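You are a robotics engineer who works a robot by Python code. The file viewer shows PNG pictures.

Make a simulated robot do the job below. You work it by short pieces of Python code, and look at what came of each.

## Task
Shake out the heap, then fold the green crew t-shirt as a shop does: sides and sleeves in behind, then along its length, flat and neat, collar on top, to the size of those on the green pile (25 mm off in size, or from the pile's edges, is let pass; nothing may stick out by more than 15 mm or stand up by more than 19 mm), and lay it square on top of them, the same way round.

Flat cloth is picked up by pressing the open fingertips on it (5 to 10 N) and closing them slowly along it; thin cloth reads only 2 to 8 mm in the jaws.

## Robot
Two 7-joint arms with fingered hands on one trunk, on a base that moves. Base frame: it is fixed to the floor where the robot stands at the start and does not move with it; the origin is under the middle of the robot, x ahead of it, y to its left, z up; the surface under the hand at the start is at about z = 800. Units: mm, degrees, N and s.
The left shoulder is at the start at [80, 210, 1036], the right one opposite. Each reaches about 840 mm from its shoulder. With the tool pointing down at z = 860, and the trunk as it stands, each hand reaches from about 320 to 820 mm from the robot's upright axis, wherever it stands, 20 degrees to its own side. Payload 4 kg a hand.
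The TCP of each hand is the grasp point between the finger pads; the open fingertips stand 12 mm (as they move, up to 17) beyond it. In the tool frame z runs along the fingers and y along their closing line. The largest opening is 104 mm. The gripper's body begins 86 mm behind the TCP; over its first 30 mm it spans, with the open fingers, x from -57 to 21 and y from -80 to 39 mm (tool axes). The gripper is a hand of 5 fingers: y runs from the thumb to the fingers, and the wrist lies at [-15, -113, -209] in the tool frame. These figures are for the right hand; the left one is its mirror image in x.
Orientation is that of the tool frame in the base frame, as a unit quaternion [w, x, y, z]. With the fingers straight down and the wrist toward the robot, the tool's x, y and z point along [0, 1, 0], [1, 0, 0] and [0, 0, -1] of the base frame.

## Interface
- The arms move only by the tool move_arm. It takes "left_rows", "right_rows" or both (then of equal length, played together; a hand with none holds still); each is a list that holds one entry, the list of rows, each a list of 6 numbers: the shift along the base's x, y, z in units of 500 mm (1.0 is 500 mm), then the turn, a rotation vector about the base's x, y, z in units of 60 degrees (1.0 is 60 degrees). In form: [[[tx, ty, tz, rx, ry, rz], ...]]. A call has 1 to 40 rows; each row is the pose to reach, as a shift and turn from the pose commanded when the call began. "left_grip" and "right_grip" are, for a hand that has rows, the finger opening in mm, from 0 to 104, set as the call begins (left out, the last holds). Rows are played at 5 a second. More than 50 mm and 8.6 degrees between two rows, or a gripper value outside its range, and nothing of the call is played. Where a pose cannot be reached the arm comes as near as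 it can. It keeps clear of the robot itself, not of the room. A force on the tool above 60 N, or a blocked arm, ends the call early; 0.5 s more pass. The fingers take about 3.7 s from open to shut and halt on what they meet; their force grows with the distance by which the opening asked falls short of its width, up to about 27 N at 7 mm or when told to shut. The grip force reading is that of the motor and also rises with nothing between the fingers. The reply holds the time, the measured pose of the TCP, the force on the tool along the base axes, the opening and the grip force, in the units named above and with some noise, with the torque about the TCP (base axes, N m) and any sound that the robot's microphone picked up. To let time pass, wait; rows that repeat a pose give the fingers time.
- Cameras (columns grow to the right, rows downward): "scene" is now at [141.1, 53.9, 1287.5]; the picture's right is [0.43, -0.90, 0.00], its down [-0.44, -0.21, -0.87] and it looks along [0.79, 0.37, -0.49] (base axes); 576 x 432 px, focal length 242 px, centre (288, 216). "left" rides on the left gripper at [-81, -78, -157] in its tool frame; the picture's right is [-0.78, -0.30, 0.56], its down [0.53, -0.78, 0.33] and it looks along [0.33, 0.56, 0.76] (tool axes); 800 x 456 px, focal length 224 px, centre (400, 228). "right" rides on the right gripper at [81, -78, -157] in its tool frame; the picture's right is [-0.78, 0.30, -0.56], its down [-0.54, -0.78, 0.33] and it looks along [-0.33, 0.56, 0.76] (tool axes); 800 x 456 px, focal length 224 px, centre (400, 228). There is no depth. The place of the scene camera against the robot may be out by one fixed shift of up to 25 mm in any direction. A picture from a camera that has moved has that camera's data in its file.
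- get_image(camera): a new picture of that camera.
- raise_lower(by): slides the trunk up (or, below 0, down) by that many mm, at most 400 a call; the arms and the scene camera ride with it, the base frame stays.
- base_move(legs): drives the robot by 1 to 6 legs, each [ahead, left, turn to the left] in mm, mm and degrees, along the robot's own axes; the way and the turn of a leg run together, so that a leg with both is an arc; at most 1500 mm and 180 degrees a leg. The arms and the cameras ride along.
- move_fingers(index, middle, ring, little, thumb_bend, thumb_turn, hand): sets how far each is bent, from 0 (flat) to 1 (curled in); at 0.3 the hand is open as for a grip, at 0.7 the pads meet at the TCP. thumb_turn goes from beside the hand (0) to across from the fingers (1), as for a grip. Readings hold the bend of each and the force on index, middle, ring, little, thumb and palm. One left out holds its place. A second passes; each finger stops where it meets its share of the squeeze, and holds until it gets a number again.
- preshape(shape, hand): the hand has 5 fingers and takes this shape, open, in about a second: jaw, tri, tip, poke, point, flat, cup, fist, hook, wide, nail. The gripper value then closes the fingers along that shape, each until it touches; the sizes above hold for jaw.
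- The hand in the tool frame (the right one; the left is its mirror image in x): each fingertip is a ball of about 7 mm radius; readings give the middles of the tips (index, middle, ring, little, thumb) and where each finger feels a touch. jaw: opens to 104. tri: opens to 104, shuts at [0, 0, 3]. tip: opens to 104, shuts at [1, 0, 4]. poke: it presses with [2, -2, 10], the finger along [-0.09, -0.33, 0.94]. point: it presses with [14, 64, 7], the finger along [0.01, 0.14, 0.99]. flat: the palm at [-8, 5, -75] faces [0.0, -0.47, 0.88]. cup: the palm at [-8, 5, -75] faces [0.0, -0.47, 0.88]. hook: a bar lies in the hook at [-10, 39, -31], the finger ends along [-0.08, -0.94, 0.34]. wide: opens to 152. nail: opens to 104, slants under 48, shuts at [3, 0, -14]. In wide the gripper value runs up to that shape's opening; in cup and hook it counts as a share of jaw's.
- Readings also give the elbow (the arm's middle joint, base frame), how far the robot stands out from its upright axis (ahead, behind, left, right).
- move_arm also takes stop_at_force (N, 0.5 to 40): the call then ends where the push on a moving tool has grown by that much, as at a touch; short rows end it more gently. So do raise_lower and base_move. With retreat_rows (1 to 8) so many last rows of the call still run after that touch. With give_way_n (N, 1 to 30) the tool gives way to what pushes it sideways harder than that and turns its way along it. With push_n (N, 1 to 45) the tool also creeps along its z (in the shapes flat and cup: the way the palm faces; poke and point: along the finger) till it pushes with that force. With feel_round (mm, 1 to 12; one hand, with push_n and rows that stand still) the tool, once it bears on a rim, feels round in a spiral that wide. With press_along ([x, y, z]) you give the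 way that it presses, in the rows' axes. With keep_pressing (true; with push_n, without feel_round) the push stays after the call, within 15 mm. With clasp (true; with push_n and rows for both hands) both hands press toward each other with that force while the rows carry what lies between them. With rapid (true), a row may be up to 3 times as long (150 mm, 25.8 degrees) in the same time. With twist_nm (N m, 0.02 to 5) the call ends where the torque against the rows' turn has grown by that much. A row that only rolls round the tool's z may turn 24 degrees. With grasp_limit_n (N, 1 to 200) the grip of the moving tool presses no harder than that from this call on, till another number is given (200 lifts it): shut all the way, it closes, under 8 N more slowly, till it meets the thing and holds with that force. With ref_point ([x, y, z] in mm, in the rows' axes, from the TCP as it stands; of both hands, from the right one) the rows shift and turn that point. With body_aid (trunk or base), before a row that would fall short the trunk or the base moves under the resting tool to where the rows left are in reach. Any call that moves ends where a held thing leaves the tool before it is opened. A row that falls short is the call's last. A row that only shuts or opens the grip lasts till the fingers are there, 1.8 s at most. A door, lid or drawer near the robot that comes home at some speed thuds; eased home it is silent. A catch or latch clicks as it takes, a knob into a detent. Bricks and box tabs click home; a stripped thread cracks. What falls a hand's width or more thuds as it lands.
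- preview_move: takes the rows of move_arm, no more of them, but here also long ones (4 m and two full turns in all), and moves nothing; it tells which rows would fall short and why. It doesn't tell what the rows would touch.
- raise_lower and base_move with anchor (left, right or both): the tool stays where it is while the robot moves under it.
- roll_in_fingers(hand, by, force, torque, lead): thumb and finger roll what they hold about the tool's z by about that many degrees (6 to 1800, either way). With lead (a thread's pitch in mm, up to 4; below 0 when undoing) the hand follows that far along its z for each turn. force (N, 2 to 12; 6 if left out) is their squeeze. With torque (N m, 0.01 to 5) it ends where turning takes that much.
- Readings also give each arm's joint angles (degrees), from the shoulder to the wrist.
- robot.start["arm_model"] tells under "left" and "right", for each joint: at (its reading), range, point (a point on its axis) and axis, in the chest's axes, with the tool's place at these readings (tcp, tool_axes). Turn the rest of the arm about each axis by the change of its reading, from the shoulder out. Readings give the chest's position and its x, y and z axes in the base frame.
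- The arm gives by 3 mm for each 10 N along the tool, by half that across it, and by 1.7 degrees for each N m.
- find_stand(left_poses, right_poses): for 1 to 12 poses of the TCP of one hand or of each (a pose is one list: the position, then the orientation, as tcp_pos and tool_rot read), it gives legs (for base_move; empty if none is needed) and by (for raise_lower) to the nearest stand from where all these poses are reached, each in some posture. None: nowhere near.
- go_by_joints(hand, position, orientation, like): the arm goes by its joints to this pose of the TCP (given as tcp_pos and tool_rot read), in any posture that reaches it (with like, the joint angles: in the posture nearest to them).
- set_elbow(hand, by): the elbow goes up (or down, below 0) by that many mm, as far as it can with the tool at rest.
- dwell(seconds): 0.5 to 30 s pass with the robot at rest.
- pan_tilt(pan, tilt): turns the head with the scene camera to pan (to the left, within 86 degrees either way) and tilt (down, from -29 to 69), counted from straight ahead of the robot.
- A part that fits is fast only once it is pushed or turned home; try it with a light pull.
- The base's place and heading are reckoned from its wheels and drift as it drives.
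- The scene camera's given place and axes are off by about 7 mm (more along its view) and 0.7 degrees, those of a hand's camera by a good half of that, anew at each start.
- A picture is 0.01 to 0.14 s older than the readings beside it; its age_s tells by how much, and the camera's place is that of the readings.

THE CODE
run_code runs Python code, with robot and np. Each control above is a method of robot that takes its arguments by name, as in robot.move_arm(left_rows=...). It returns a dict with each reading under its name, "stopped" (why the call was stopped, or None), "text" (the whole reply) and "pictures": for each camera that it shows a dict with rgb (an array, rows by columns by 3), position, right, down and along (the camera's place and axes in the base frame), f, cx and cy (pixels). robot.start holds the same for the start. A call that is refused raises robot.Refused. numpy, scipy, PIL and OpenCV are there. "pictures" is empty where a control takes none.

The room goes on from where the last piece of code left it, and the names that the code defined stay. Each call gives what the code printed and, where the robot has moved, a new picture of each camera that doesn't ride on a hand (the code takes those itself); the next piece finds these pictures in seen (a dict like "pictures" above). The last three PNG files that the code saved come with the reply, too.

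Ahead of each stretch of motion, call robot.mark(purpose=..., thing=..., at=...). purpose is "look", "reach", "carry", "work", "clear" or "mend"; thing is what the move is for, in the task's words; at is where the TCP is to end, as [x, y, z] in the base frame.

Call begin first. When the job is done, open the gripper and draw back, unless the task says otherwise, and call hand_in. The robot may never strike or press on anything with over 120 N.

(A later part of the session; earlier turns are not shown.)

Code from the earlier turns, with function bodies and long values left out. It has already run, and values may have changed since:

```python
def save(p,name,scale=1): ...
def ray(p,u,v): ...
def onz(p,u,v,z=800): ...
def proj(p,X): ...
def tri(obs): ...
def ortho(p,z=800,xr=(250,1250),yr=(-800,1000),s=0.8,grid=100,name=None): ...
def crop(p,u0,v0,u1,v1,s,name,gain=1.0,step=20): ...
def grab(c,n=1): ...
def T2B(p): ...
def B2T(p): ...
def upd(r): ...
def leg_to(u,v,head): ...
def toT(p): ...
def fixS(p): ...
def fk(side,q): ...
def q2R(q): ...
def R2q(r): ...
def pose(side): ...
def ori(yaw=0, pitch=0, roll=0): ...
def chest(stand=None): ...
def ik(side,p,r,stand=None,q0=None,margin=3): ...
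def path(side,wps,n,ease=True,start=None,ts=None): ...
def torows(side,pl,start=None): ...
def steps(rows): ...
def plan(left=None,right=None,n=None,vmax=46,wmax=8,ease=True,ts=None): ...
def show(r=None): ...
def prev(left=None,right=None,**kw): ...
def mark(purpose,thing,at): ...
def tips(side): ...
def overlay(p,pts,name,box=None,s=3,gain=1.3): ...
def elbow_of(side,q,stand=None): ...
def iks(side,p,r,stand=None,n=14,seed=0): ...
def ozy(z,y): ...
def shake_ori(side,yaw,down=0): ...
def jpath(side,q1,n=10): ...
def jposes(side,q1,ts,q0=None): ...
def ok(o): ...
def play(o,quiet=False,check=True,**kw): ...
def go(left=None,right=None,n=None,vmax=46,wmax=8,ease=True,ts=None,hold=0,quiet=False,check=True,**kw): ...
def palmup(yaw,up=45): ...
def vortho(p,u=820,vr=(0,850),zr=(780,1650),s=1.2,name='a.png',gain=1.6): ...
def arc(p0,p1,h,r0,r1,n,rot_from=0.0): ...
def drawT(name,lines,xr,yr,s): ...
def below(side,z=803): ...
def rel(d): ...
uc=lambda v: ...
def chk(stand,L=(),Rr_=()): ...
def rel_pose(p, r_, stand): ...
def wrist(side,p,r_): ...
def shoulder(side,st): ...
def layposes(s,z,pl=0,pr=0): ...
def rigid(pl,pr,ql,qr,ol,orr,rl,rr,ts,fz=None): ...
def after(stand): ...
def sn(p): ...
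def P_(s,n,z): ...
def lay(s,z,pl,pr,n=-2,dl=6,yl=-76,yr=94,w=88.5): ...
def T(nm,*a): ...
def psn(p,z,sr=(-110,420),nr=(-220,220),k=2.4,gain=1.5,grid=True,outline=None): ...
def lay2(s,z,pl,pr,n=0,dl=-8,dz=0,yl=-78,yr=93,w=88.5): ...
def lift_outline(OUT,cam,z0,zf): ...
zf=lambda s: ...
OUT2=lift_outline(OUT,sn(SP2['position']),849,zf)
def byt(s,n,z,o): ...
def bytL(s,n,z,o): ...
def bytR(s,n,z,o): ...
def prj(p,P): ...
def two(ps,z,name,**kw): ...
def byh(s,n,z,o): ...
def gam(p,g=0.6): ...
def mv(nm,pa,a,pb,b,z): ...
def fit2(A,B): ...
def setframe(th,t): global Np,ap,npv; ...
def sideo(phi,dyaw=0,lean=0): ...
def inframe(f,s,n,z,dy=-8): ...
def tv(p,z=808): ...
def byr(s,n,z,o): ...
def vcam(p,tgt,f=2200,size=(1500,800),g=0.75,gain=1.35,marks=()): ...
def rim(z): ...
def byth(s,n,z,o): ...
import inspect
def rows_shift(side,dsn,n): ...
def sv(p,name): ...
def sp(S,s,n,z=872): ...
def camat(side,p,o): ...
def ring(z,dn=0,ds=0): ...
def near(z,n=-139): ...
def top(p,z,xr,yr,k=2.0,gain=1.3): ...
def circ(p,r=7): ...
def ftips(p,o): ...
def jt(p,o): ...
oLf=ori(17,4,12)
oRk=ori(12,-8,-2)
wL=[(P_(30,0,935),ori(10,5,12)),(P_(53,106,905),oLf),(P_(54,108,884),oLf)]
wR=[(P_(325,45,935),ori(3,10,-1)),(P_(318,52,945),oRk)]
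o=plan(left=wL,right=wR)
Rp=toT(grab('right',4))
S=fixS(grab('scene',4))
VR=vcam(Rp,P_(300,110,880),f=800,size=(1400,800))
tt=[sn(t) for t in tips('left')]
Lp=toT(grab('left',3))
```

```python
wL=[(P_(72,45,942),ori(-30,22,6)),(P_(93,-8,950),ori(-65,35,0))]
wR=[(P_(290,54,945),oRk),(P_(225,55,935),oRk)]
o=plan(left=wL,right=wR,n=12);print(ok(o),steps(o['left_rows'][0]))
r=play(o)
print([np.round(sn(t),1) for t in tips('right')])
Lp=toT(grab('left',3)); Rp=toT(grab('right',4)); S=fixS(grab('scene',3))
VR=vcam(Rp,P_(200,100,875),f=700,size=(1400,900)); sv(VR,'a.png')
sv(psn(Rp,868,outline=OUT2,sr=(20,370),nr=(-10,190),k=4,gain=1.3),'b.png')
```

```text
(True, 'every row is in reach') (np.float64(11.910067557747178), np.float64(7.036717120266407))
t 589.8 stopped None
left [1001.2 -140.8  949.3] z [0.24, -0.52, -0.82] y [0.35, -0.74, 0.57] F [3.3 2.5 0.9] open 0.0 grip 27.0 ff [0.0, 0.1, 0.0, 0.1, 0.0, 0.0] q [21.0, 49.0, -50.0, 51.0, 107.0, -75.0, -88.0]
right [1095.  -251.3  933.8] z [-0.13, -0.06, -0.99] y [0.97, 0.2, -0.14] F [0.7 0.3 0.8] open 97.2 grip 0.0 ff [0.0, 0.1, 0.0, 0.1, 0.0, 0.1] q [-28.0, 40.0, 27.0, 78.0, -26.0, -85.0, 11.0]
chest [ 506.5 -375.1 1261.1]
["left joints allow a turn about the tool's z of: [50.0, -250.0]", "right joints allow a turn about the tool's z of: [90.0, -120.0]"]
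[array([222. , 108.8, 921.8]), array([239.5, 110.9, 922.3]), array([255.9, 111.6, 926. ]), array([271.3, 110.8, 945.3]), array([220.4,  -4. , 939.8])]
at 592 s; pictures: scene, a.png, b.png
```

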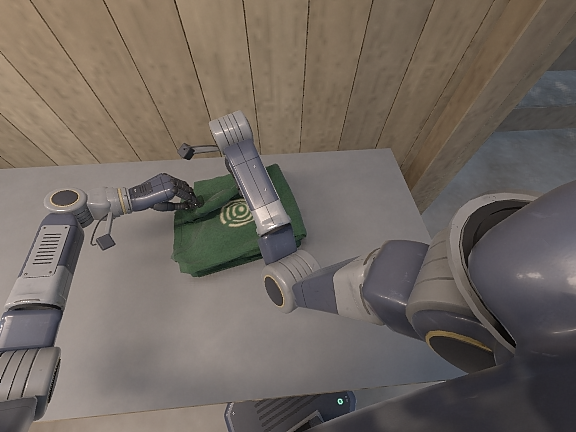

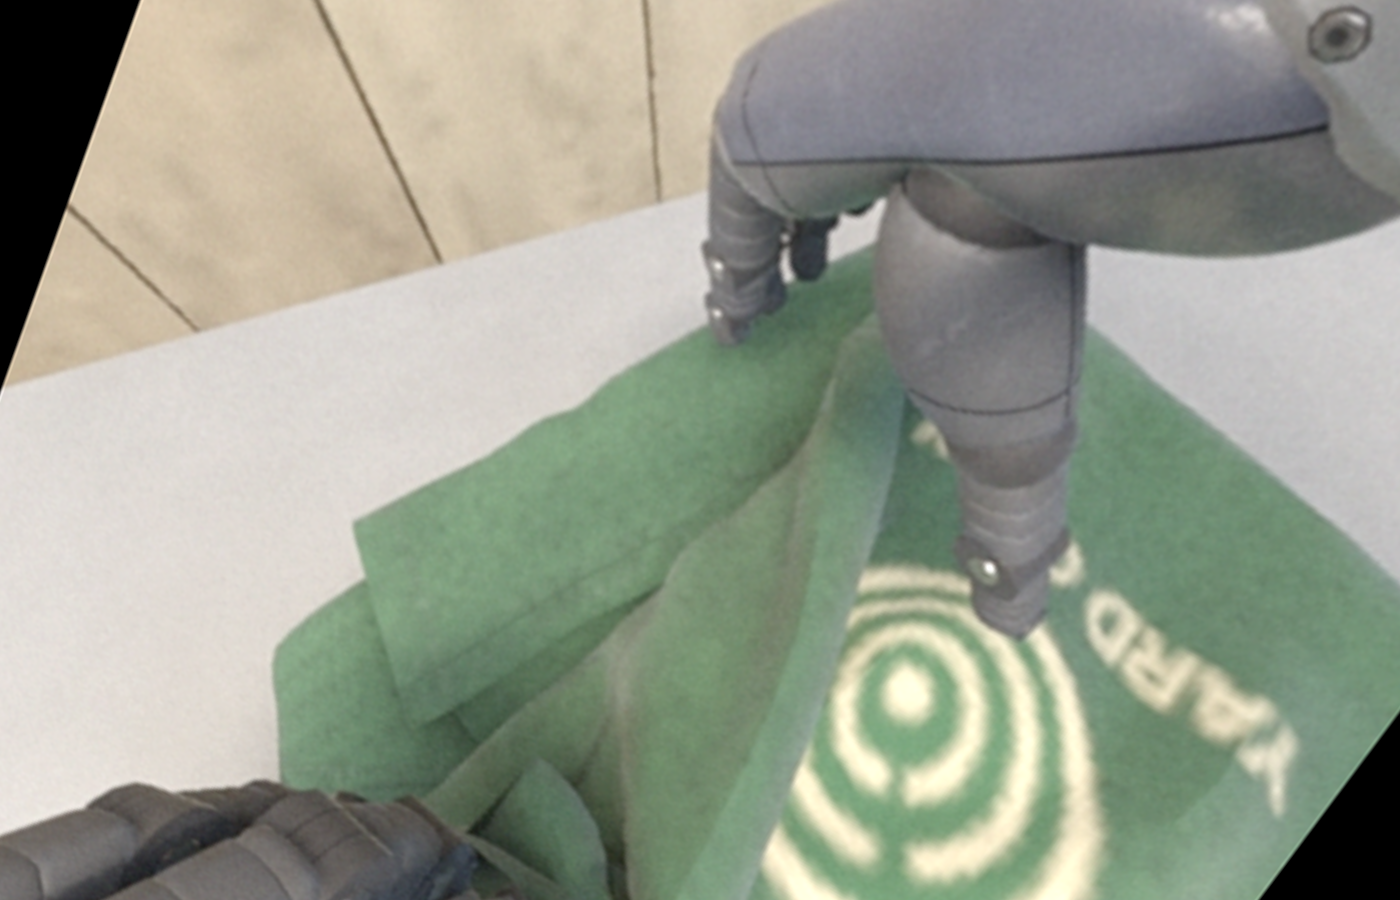

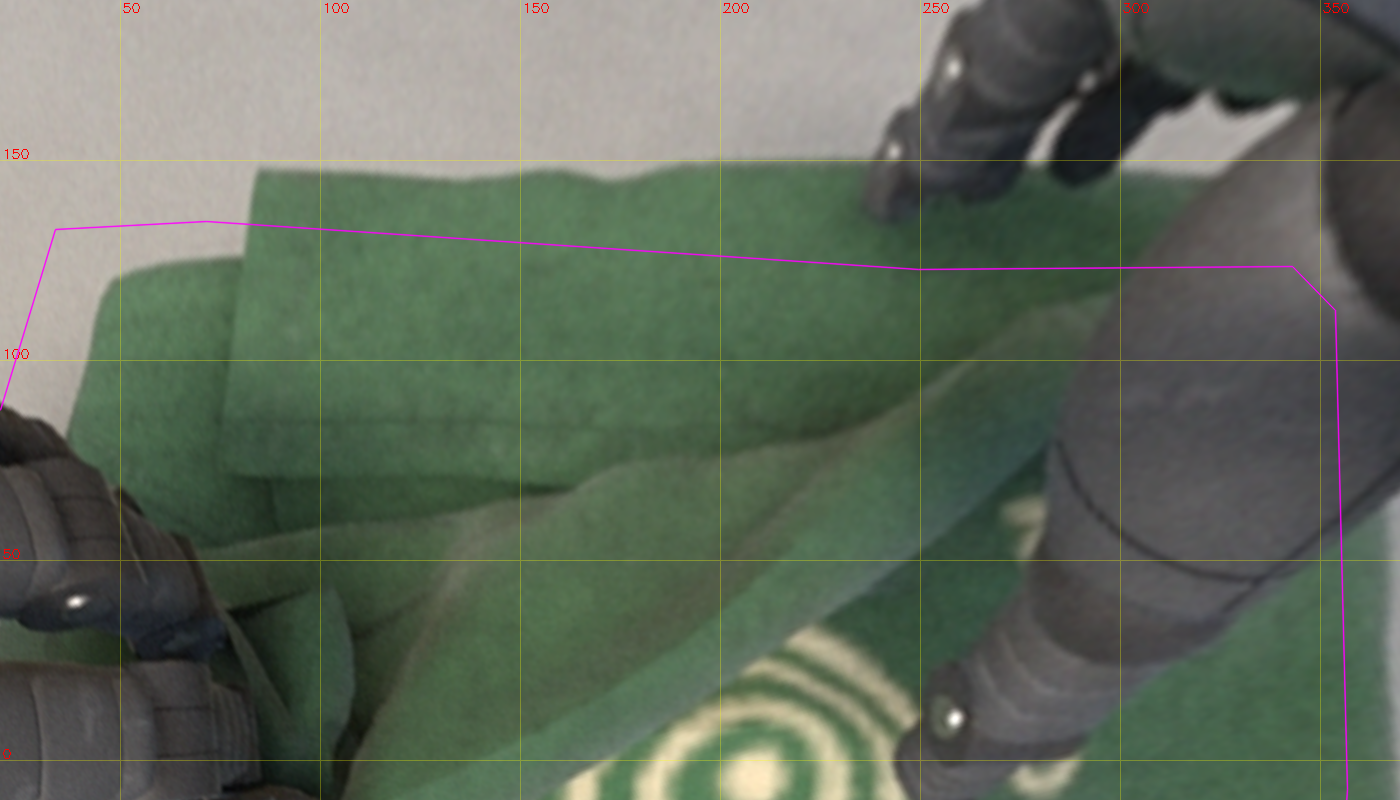

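```python
S=fixS(grab('scene',900)); Lp=toT(grab('left',900)); Rp=toT(grab('right',900))
sv(S['rgb'],'a.png'); sv(Lp['rgb'],'b.png'); sv(Rp['rgb'],'c.png')
print(pose('left'),pose('right'))
import inspect
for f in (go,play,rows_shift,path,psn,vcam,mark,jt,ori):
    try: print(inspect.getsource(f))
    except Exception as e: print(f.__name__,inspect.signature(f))
```

```text
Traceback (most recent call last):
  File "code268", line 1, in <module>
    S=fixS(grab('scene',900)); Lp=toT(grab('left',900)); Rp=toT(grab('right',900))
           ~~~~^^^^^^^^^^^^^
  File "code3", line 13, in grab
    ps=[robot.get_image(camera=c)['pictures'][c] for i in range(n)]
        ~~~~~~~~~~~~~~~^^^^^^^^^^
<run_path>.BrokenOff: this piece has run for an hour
at 703 s; pictures: none, as the robot has not moved
```

```python
import time
t0=time.time()
S=fixS(grab('scene',2)); Lp=toT(grab('left',2)); Rp=toT(grab('right',2))
sv(S['rgb'],'a.png'); sv(Lp['rgb'],'b.png'); sv(Rp['rgb'],'c.png')
print(time.time()-t0)
print(pose('left'),pose('right'))
```

```text
126.22126936912537
(array([1001.2, -140.8,  949.3]), Rotation.from_matrix(array([[ 0.9,  0.3,  0.2],
                            [ 0.4, -0.7, -0.5],
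                            [-0. ,  0.6, -0.8]]))) (array([1095. , -251.3,  933.8]), Rotation.from_matrix(array([[-0.2,  1. , -0.1],
                            [ 1. ,  0.2, -0.1],
                            [-0. , -0.1, -1. ]])))
at 706 s; pictures: a.png, b.png, c.png
```

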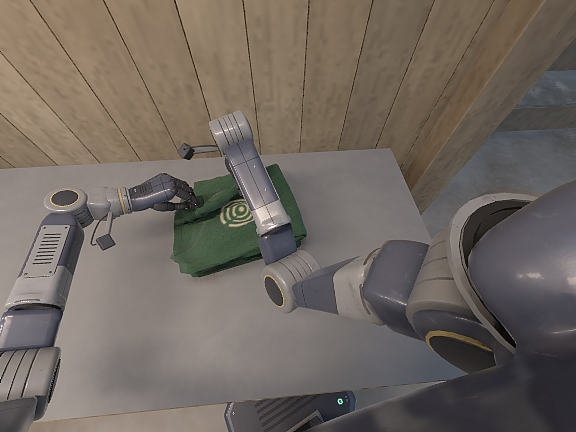

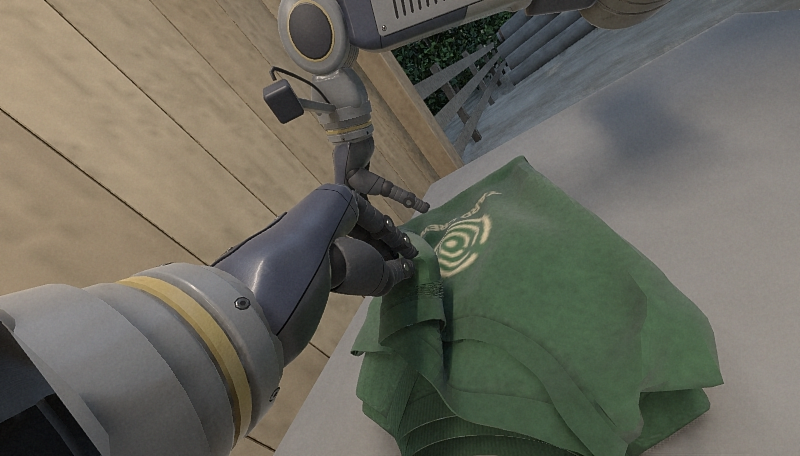

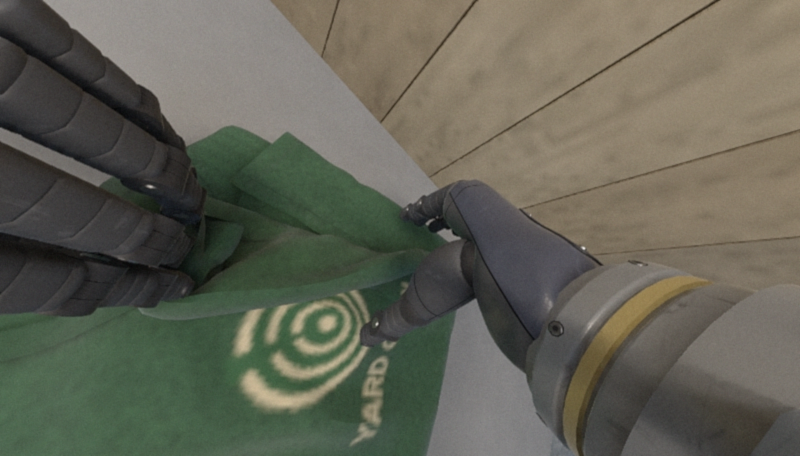

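```python
t0=time.time()
mark('mend','green crew t-shirt',P_(195,30,880))
r=go(right=[(P_(203,55,908),oRk),(P_(195,54,885),oRk)],n=5,quiet=True)
print(np.round([sn(t) for t in tips('right')]))
r=play({'right_rows':[torows('right',rows_shift('right',(0,0,0),3))]},check=False,quiet=True,push_n=4,press_along=[0,0,-1])
print(np.round([sn(t) for t in tips('right')]),r.get('stopped'))
print(r['text'][:700])
print(time.time()-t0)
```

```text
[[193. 108. 874.]
 [210. 111. 874.]
 [226. 112. 878.]
 [242. 111. 897.]
 [192.  -4. 892.]]
Traceback (most recent call last):
  File "code270", line 5, in <module>
    r=play({'right_rows':[torows('right',rows_shift('right',(0,0,0),3))]},check=False,quiet=True,push_n=4,press_along=[0,0,-1])
                          ~~~~~~^^^^^^^^^^^^^^^^^^^^^^^^^^^^^^^^^^^^^^^
  File "code7", line 63, in torows
    return [[*(T2B(p-p0)/500).tolist(),*(T2B((r*r0.inv()).as_rotvec(degrees=True))/60).tolist()] for p,r in pl]
                                                                                                     ^^^
ValueError: too many values to unpack (expected 2)
at 708 s; pictures: scene
```

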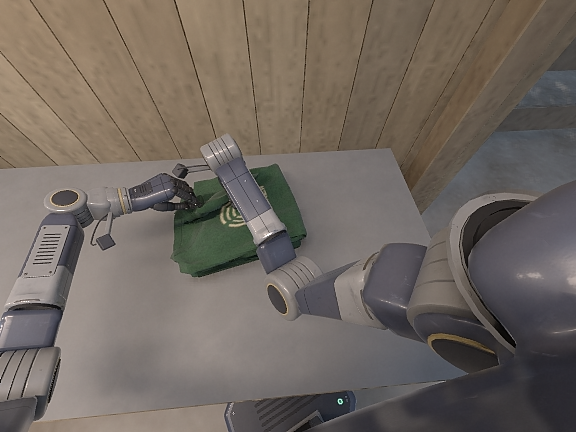

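```python
t0=time.time()
x=rows_shift('right',(0,-10,0),2); print(x)
def sh(dsn_list):
    o=P_(0,0,0)
    return [[*(T2B(P_(*d)-o)/500).tolist(),0,0,0] for d in dsn_list]
print(sh([(0,-5,0),(0,-10,0)]))
print(tips('right'))
```

```text
[[-0.01790026642046143, -0.008895765585886973, 0.0, 0.0, 0.0, 0.0], [-0.01790026642046143, -0.008895765585886973, 0.0, 0.0, 0.0, 0.0]]
[[-0.008953501705676199, -0.00445362854383423, 0.0, 0, 0, 0], [-0.01790700341135218, -0.0089072570876684, 0.0, 0, 0, 0]]
[[1138.9 -206.3  873.6]
 [1145.6 -222.6  874.1]
 [1150.5 -238.3  877.8]
 [1153.9 -253.3  897.1]
 [1029.7 -234.6  891.8]]
at 708 s; pictures: none, as the robot has not moved
```

```python
t0=time.time()
rows=sh([(0,0,0)]*3+[(0,-4,0),(0,-10,0),(0,-16,0),(0,-21,0),(0,-23,0)])
r=play({'right_rows':[rows]},check=False,quiet=True,push_n=4,press_along=[0,0,-1])
print(np.round([sn(t) for t in tips('right')]),r.get('stopped'),sn(pose('right')[0]))
r=go(right=[(P_(205,36,905),oRk),(P_(235,50,932),oRk)],n=4,quiet=True)
Rp=toT(grab('right',1))
sv(Rp['rgb'],'a.png'); sv(psn(Rp,868,outline=OUT2,sr=(-20,400),nr=(0,200),k=3.2),'b.png')
print(time.time()-t0)
```

```text
[[192.  86. 869.]
 [209.  90. 869.]
 [226.  89. 873.]
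 [241.  88. 892.]
 [191. -27. 886.]] None [195.1  31.6 880.5]
209.7386748790741
at 714 s; pictures: scene, a.png, b.png
```

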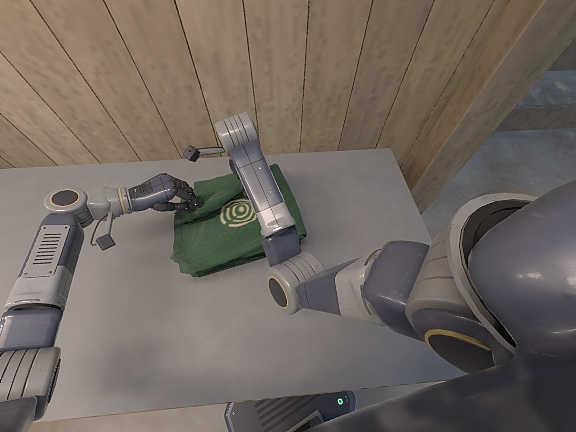

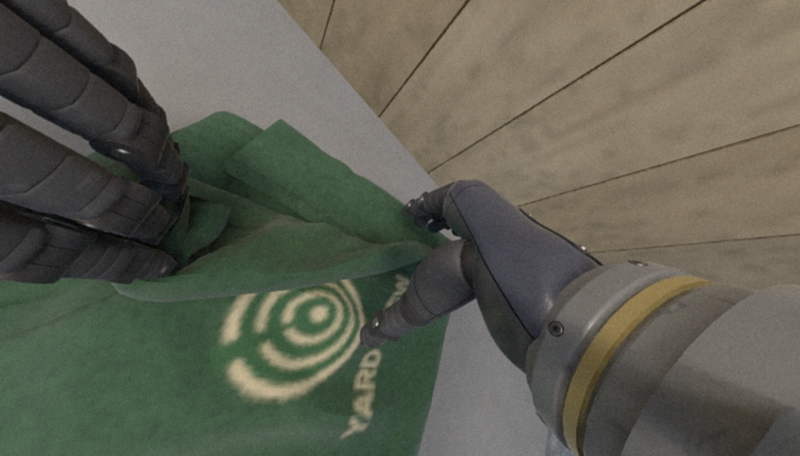

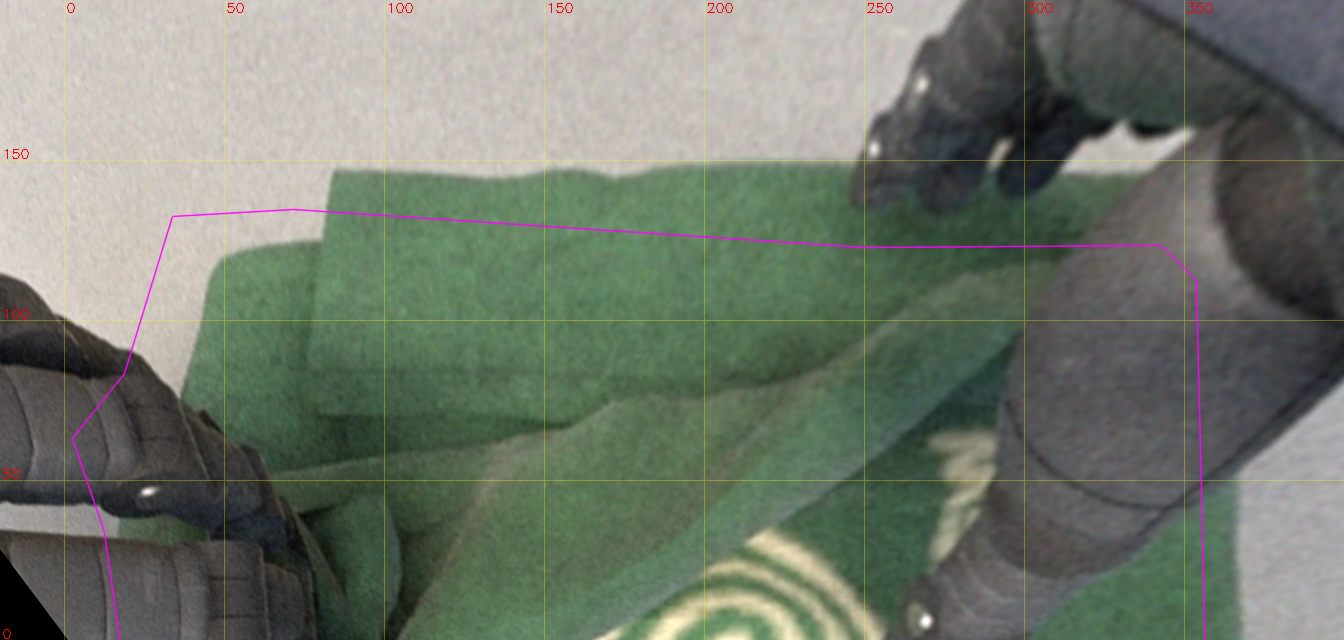

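```python
t0=time.time()
mark('mend','green crew t-shirt',P_(192,20,879))
oRk2=ori(20,-8,-2)
print(np.round([sn(t) for t in jt(P_(192,48,882),oRk2)]), np.round(sn(camat('right',P_(192,48,882),oRk2)['position'] if isinstance(camat('right',P_(192,48,882),oRk2),dict) else camat('right',P_(192,48,882),oRk2))))
r=go(right=[(P_(203,50,905),oRk2),(P_(192,48,882),oRk2)],n=4,quiet=True)
rows=sh([(0,0,0)]*3+[(0,-4,0),(0,-10,0),(0,-16,0),(0,-22,0),(0,-26,0),(0,-28,0)])
r=play({'right_rows':[rows]},check=False,quiet=True,push_n=7,press_along=[0,0,-1])
print(np.round([sn(t) for t in tips('right')]),r.get('stopped'),sn(pose('right')[0]))
print(r['text'][:1200])
Rp=toT(grab('right',1))
sv(Rp['rgb'],'a.png'); sv(psn(Rp,868,outline=OUT2,sr=(-20,400),nr=(0,200),k=3.2),'b.png')
print(time.time()-t0)
```

```text
[[-355. -737.  871.]
 [-353. -720.  870.]
 [-351. -703.  875.]
 [-349. -689.  894.]
 [-238. -751.  888.]] [[-258. -339. -214.]
 [-836. -895. -748.]
 [ 206.  -34. 1105.]]
[[180.  80. 869.]
 [197.  83. 867.]
 [214.  84. 872.]
 [229.  85. 891.]
 [196. -36. 884.]] None [190.8  22.5 878.5]
t: 717.9
left_tcp_pos: [1008.9, 61.6, 949.2]
left_tool_rot: [0.286, 0.905, 0.3, 0.094]
left_wrist_force: [2.5, 3.1, 1.1]
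left_ft_torque: [0.06, 0.45, -0.45]
left_opening: 0.0
left_grip_force: 26.7
left_shape: jaw
left_bend: [0.65, 0.73, 0.72, 0.72, 0.7, 1.0]
left_finger forces: [0.1, 0.0, 0.1, 0.1, 0.1, 0.0]
left_fingertips: [[-7.9, 8.7, 5.9], [9.0, -3.1, 2.6], [28.4, 0.9, -0.5], [42.9, 1.8, -12.2], [-0.6, -2.7, 2.5]]
left_joint angles: [21.1, 48.8, -49.8, 50.5, 107.3, -75.1, -87.9]
left_elbow: [609.0, 139.0, 1054.0]
right_tcp_pos: [1079.4, -11.8, 878.5]
right_tool_rot: [-0.015, 0.491, 0.869, -0.064]
right_wrist_force: [3.9, 3.3, 7.2]
right_ft_torque: [0.0, -0.39, -0.15]
right_opening: 97.1
right_grip_force: 0.0
right_shape: jaw
right_bend: [0.3, 0.29, 0.3, 0.31, 0.34, 0.97]
right_finger forces: [0.0, 0.1, 0.1, 0.0, 0.1, 0.0]
right_fingertips: [[6.7, 58.4, 1.6], [-11.0, 60.5, 4.3], [-27.7, 59.4, 0.5], [-43.7, 56.9, -18.1], [-0.1, -58.8, 2.0]]
right_joint angles: [-32.0, 31.2, 24.4, 78.6, -21.1, -78.2, 11.7]
right_elbow: [801.0, -256.0, 995.0]
right joints allow a turn about the tool's z of: [60.0, -120.0]
trunk travel left (down, up): [-636.0, 204.0]
robot x, y, heading: [567.5, -2
158.12363076210022
at 718 s; pictures: scene, a.png, b.png
```

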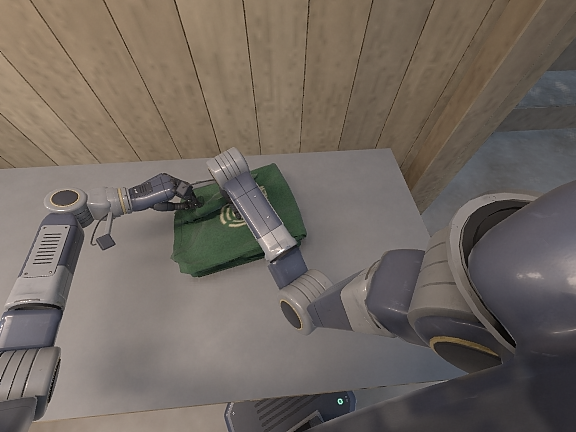

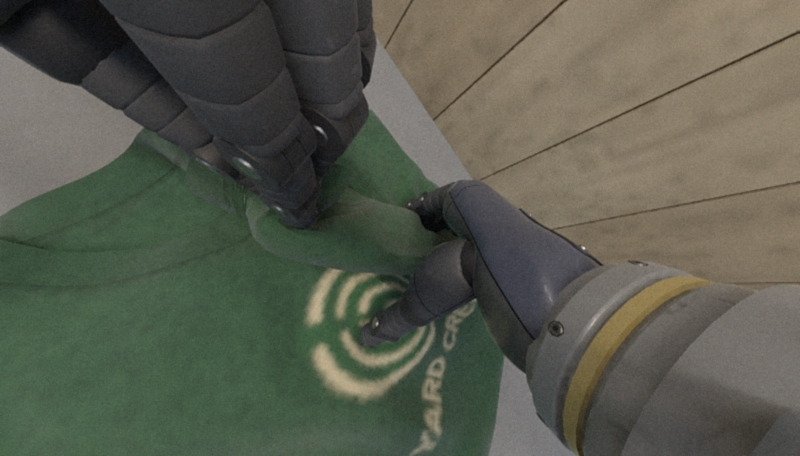

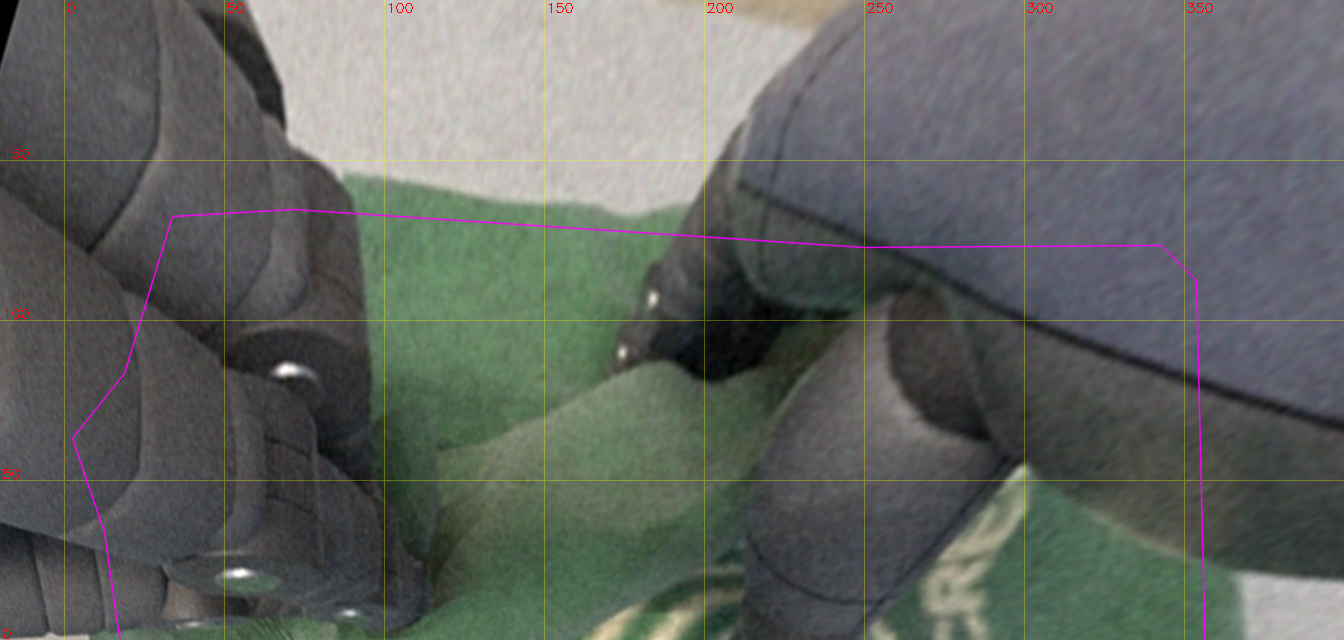

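```python
t0=time.time()
mark('mend','green crew t-shirt',P_(245,50,930))
r=go(right=[(P_(191,23,893),oRk2),(P_(205,34,914),oRk2),(P_(245,52,930),oRk)],n=6,quiet=True)
Rp=toT(grab('right',1))
sv(Rp['rgb'],'a.png'); sv(psn(Rp,868,outline=OUT2,sr=(-20,400),nr=(0,200),k=3.2),'b.png')
print(time.time()-t0)
```

```text
84.11034059524536
at 721 s; pictures: scene, a.png, b.png
```

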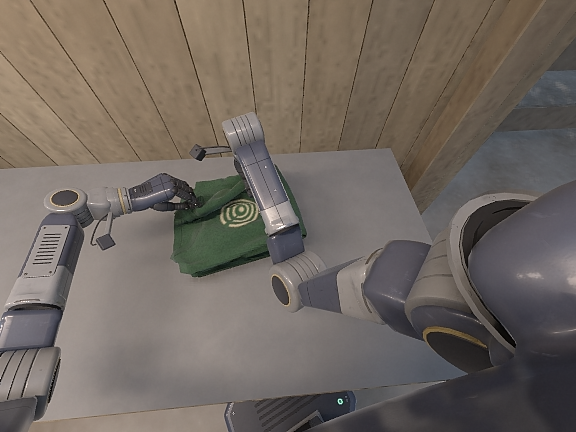

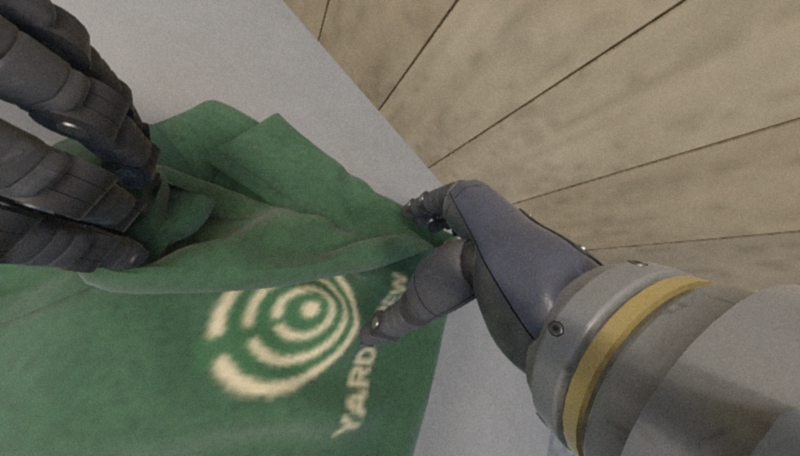

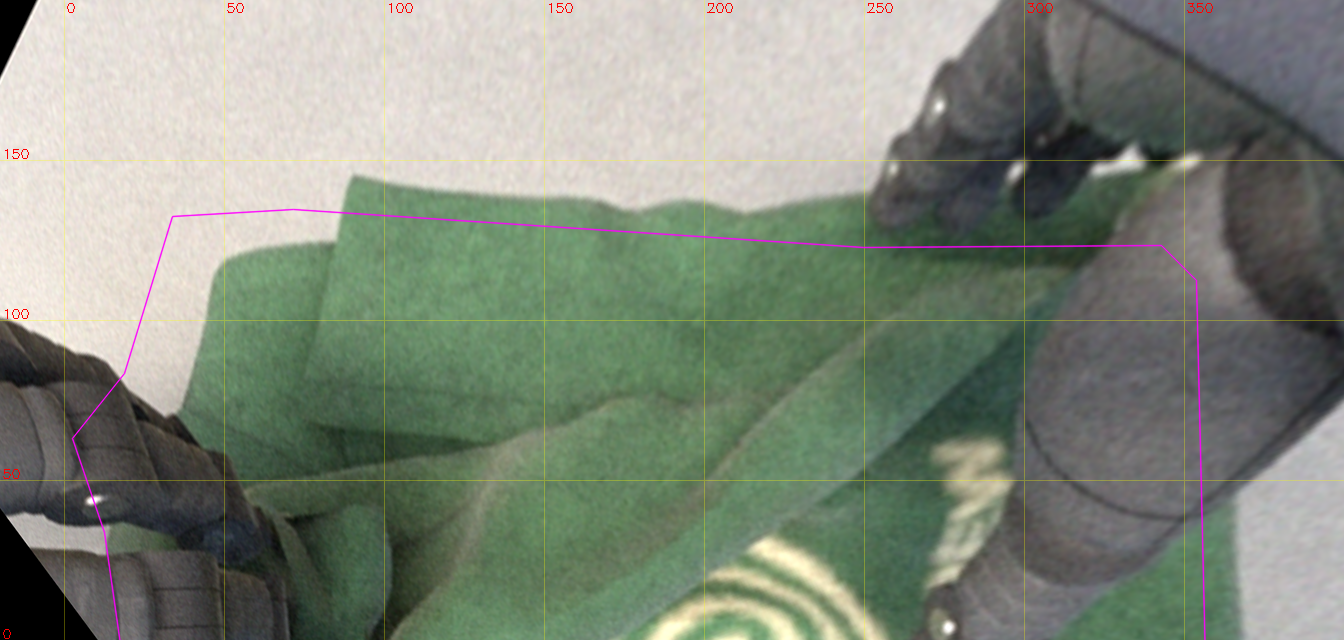

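```python
t0=time.time()
oRk3=ori(18,-11,-2)
p3=P_(278,62,884)
print(np.round(jt(p3,oRk3)))
for y,p in ((50,P_(160,68,882)),(60,P_(160,75,882))):
    print(y,np.round(jt(p,ori(y,-8,-2))),np.round(camat('right',p,ori(y,-8,-2))))
print('L',np.round(camat('left',*pose('left'))))
print('was',np.round(camat('right',P_(191,22,879),oRk2)))
```

```text
[[270. 119. 870.]
 [286. 120. 869.]
 [303. 122. 874.]
 [318. 124. 893.]
 [281.   3. 894.]]
50 [[122. 112. 871.]
 [136. 122. 870.]
 [149. 133. 875.]
 [161. 141. 894.]
 [194.  19. 888.]] [[ 121.  -27. 1045.]
 [   4.   57.  -82.]
 [ 214.    4. 1105.]]
60 [[115. 112. 871.]
 [127. 124. 870.]
 [138. 137. 875.]
 [148. 147. 894.]
 [202.  33. 888.]] [[ 138.  -26. 1045.]
 [  -6.   57.  -82.]
 [ 224.   22. 1105.]]
L [[ -43. -115. 1033.]
 [  82.   48.  -30.]
 [-118.  -31. 1056.]]
was [[ 110.  -41. 1042.]
 [  32.   48.  -82.]
 [ 206.  -60. 1102.]]
at 721 s; pictures: none, as the robot has not moved
```

```python
t0=time.time()
mark('mend','green crew t-shirt',P_(278,37,882))
r=go(right=[(P_(270,62,906),oRk3),(P_(278,59,885),oRk3)],n=4,quiet=True)
rows=sh([(0,0,0)]*2+[(0,-3,0),(0,-9,0),(0,-15,0),(0,-20,0),(0,-23,0)])
r=play({'right_rows':[rows]},check=False,quiet=True,push_n=6.5,press_along=[0,0,-1])
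print(np.round([sn(t) for t in tips('right')]),r.get('stopped'),sn(pose('right')[0]))
r=go(right=[(P_(278,37,897),oRk3),(P_(285,44,918),oRk3),(P_(315,55,945),oRk)],n=5,quiet=True)
Rp=toT(grab('right',1))
sv(Rp['rgb'],'a.png'); sv(psn(Rp,868,outline=OUT2,sr=(-20,400),nr=(0,200),k=3.2),'b.png')
print(time.time()-t0)
```

```text
[[270.  94. 868.]
 [287.  97. 869.]
 [303.  96. 872.]
 [318.  98. 891.]
 [280. -22. 890.]] None [277.6  36.7 881.6]
192.30024099349976
at 727 s; pictures: scene, a.png, b.png
```

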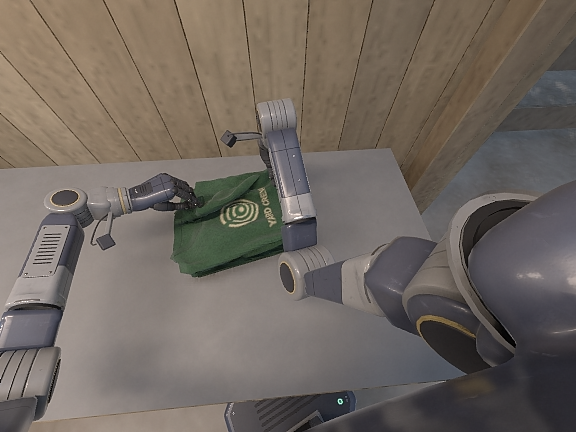

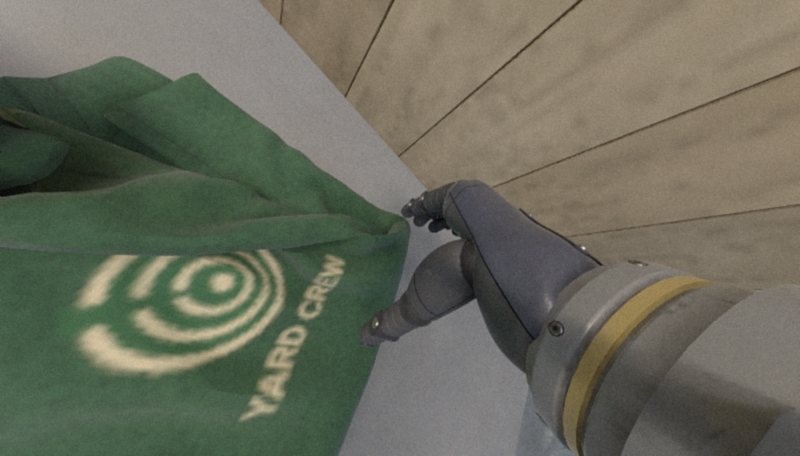

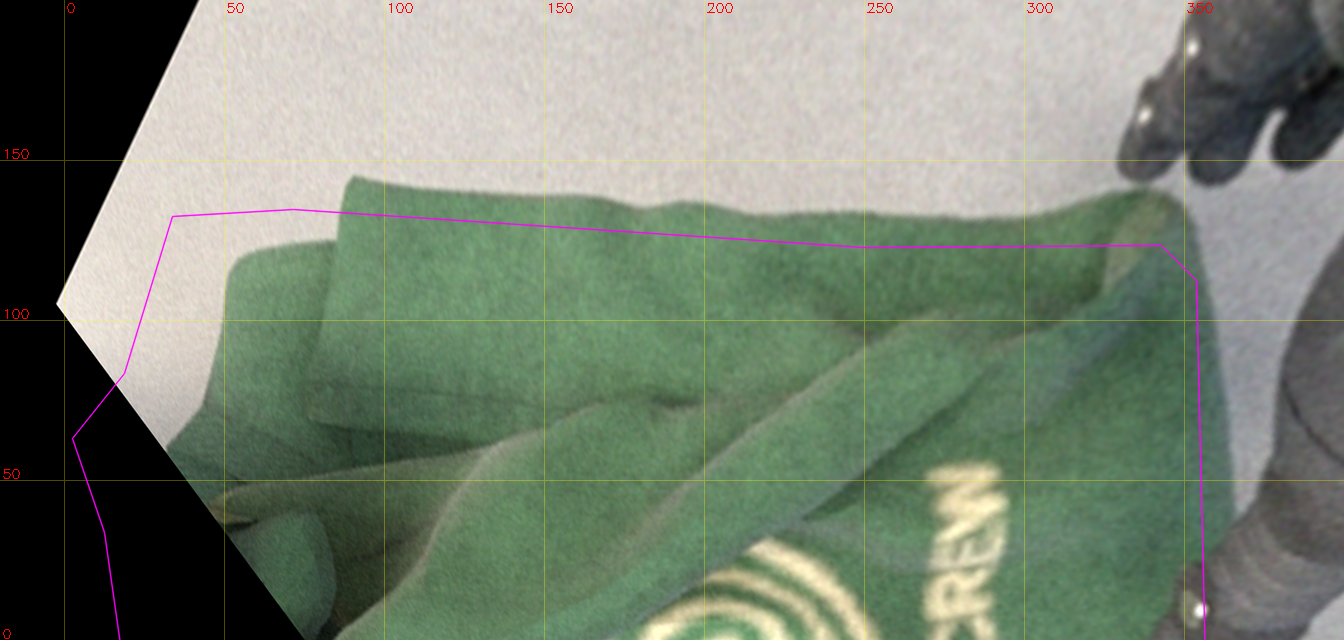

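```python
t0=time.time()
mark('work','green crew t-shirt',P_(52,108,879))
wps=[(P_(72,45,942),ori(-30,22,6)),(P_(55,88,912),ori(0,12,10)),(P_(52,105,892),ori(13,6,12)),(P_(52,108,879),oLf)]
r=go(left=wps,right=[(P_(235,40,985),ori(12,0,0))],n=14,quiet=True)
print(sn(pose('left')[0]),r.get('stopped'))
Rp=toT(grab('right',1))
sv(Rp['rgb'],'a.png'); sv(psn(Rp,872,outline=OUT2,sr=(-40,400),nr=(-180,190),k=2.6),'b.png')
print(time.time()-t0)
```

```text
[ 52.1 107.7 879.8] None
68.18128252029419
at 731 s; pictures: scene, a.png, b.png
```

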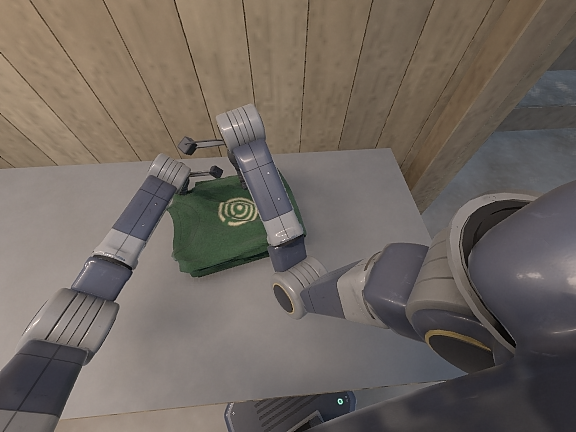

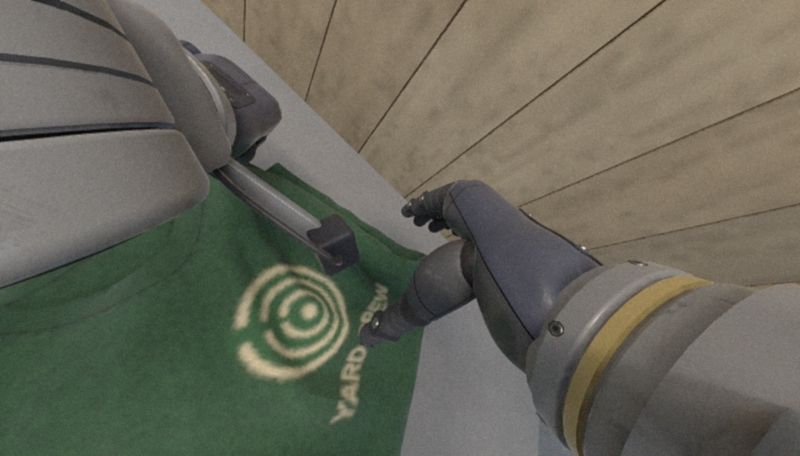

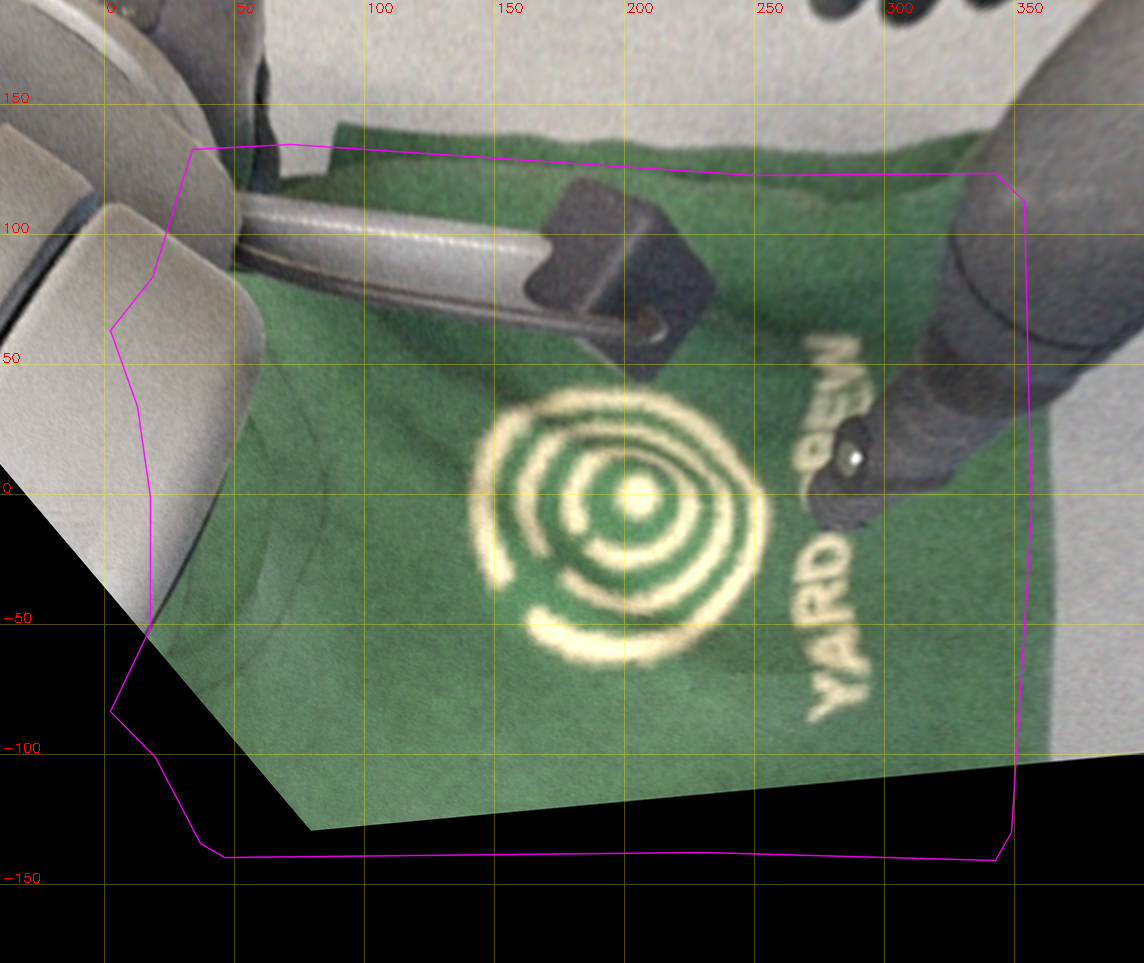

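```python
t0=time.time()
Lp=toT(grab('left',1))
sv(Lp['rgb'],'a.png'); sv(psn(Lp,872,outline=OUT2,sr=(-40,400),nr=(-180,190),k=2.6),'b.png')
S=fixS(seen['scene'])
sv(vcam(S,P_(180,0,870),f=2200,size=(1400,900)),'c.png')
print(time.time()-t0)
```

```text
58.5466730594635
at 733 s; pictures: a.png, b.png, c.png
```

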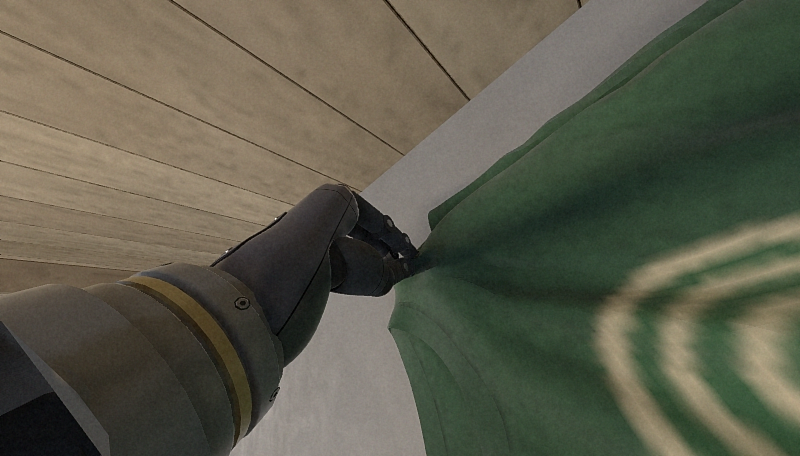

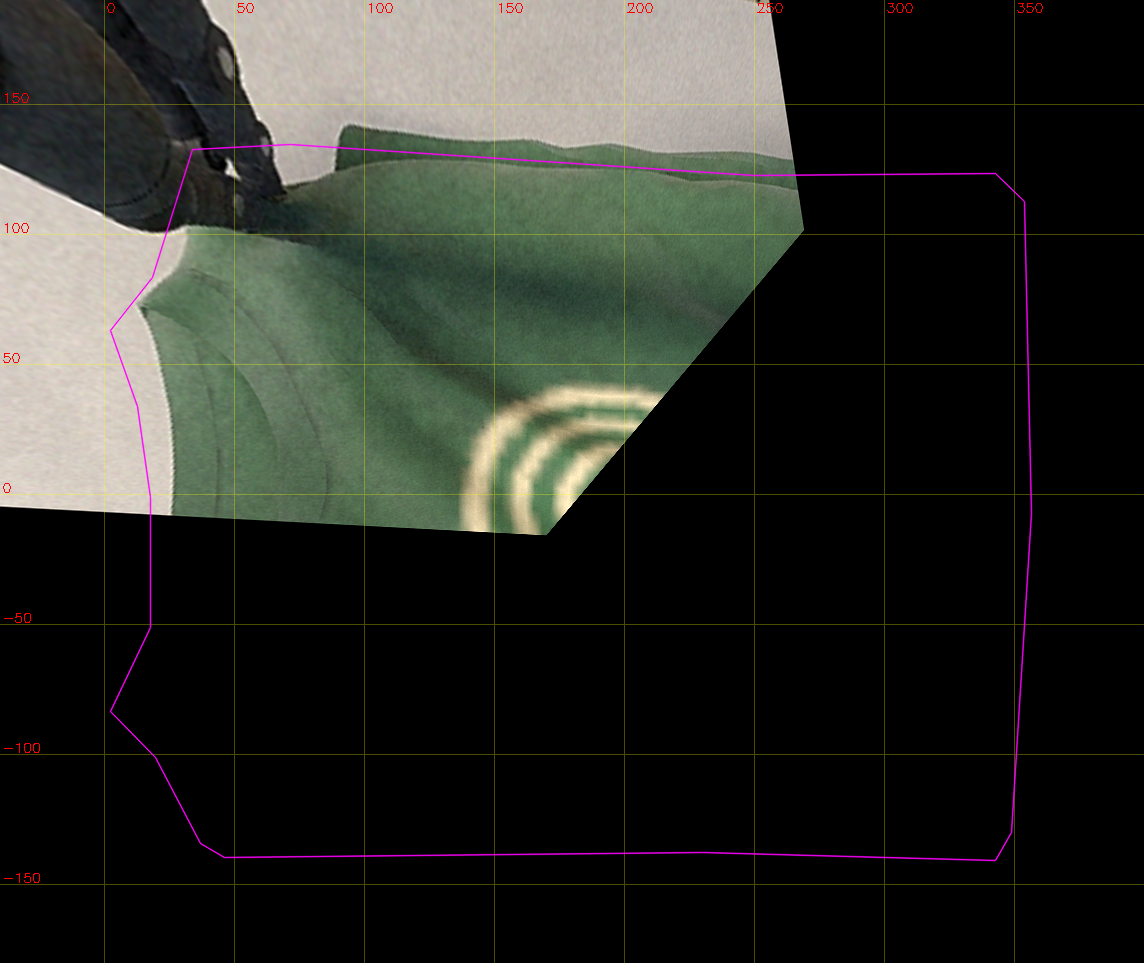

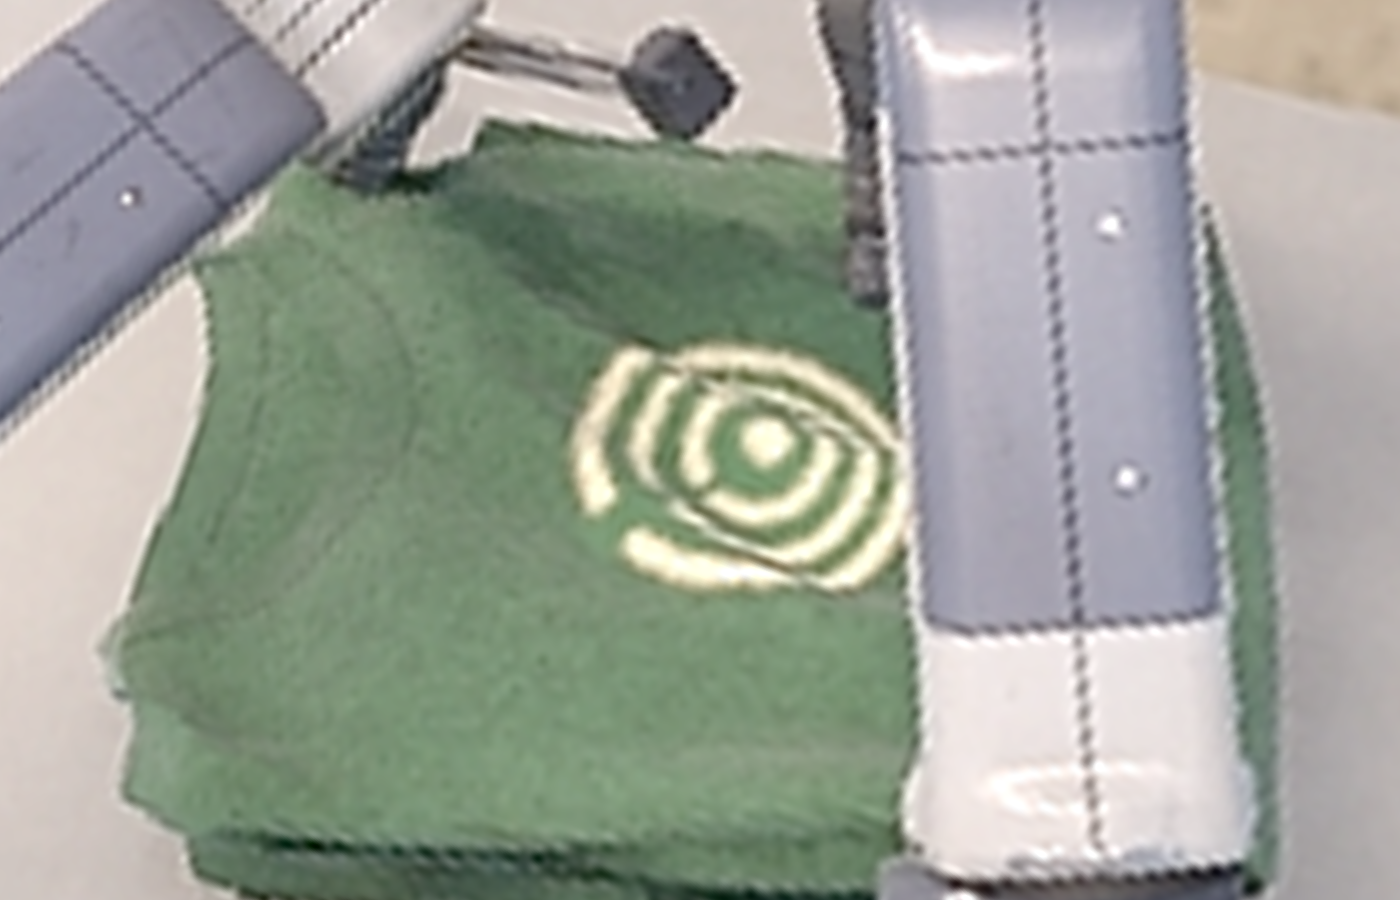

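```python
t0=time.time()
mark('clear','green crew t-shirt',P_(50,108,915))
rows=sh([(0,0,0)]*5+[(0,0,2),(0,0,6),(-1,0,14),(-2,0,25),(-3,0,35)])
r=play({'left_rows':[rows]},check=False,quiet=True,left_grip=45)
Lp=toT(grab('left',1))
sv(Lp['rgb'],'a.png'); sv(psn(Lp,872,outline=OUT2,sr=(-40,400),nr=(-180,190),k=2.6),'b.png')
print(r['left_opening'], time.time()-t0)
```

```text
45.1 64.3510799407959
at 738 s; pictures: scene, a.png, b.png
```

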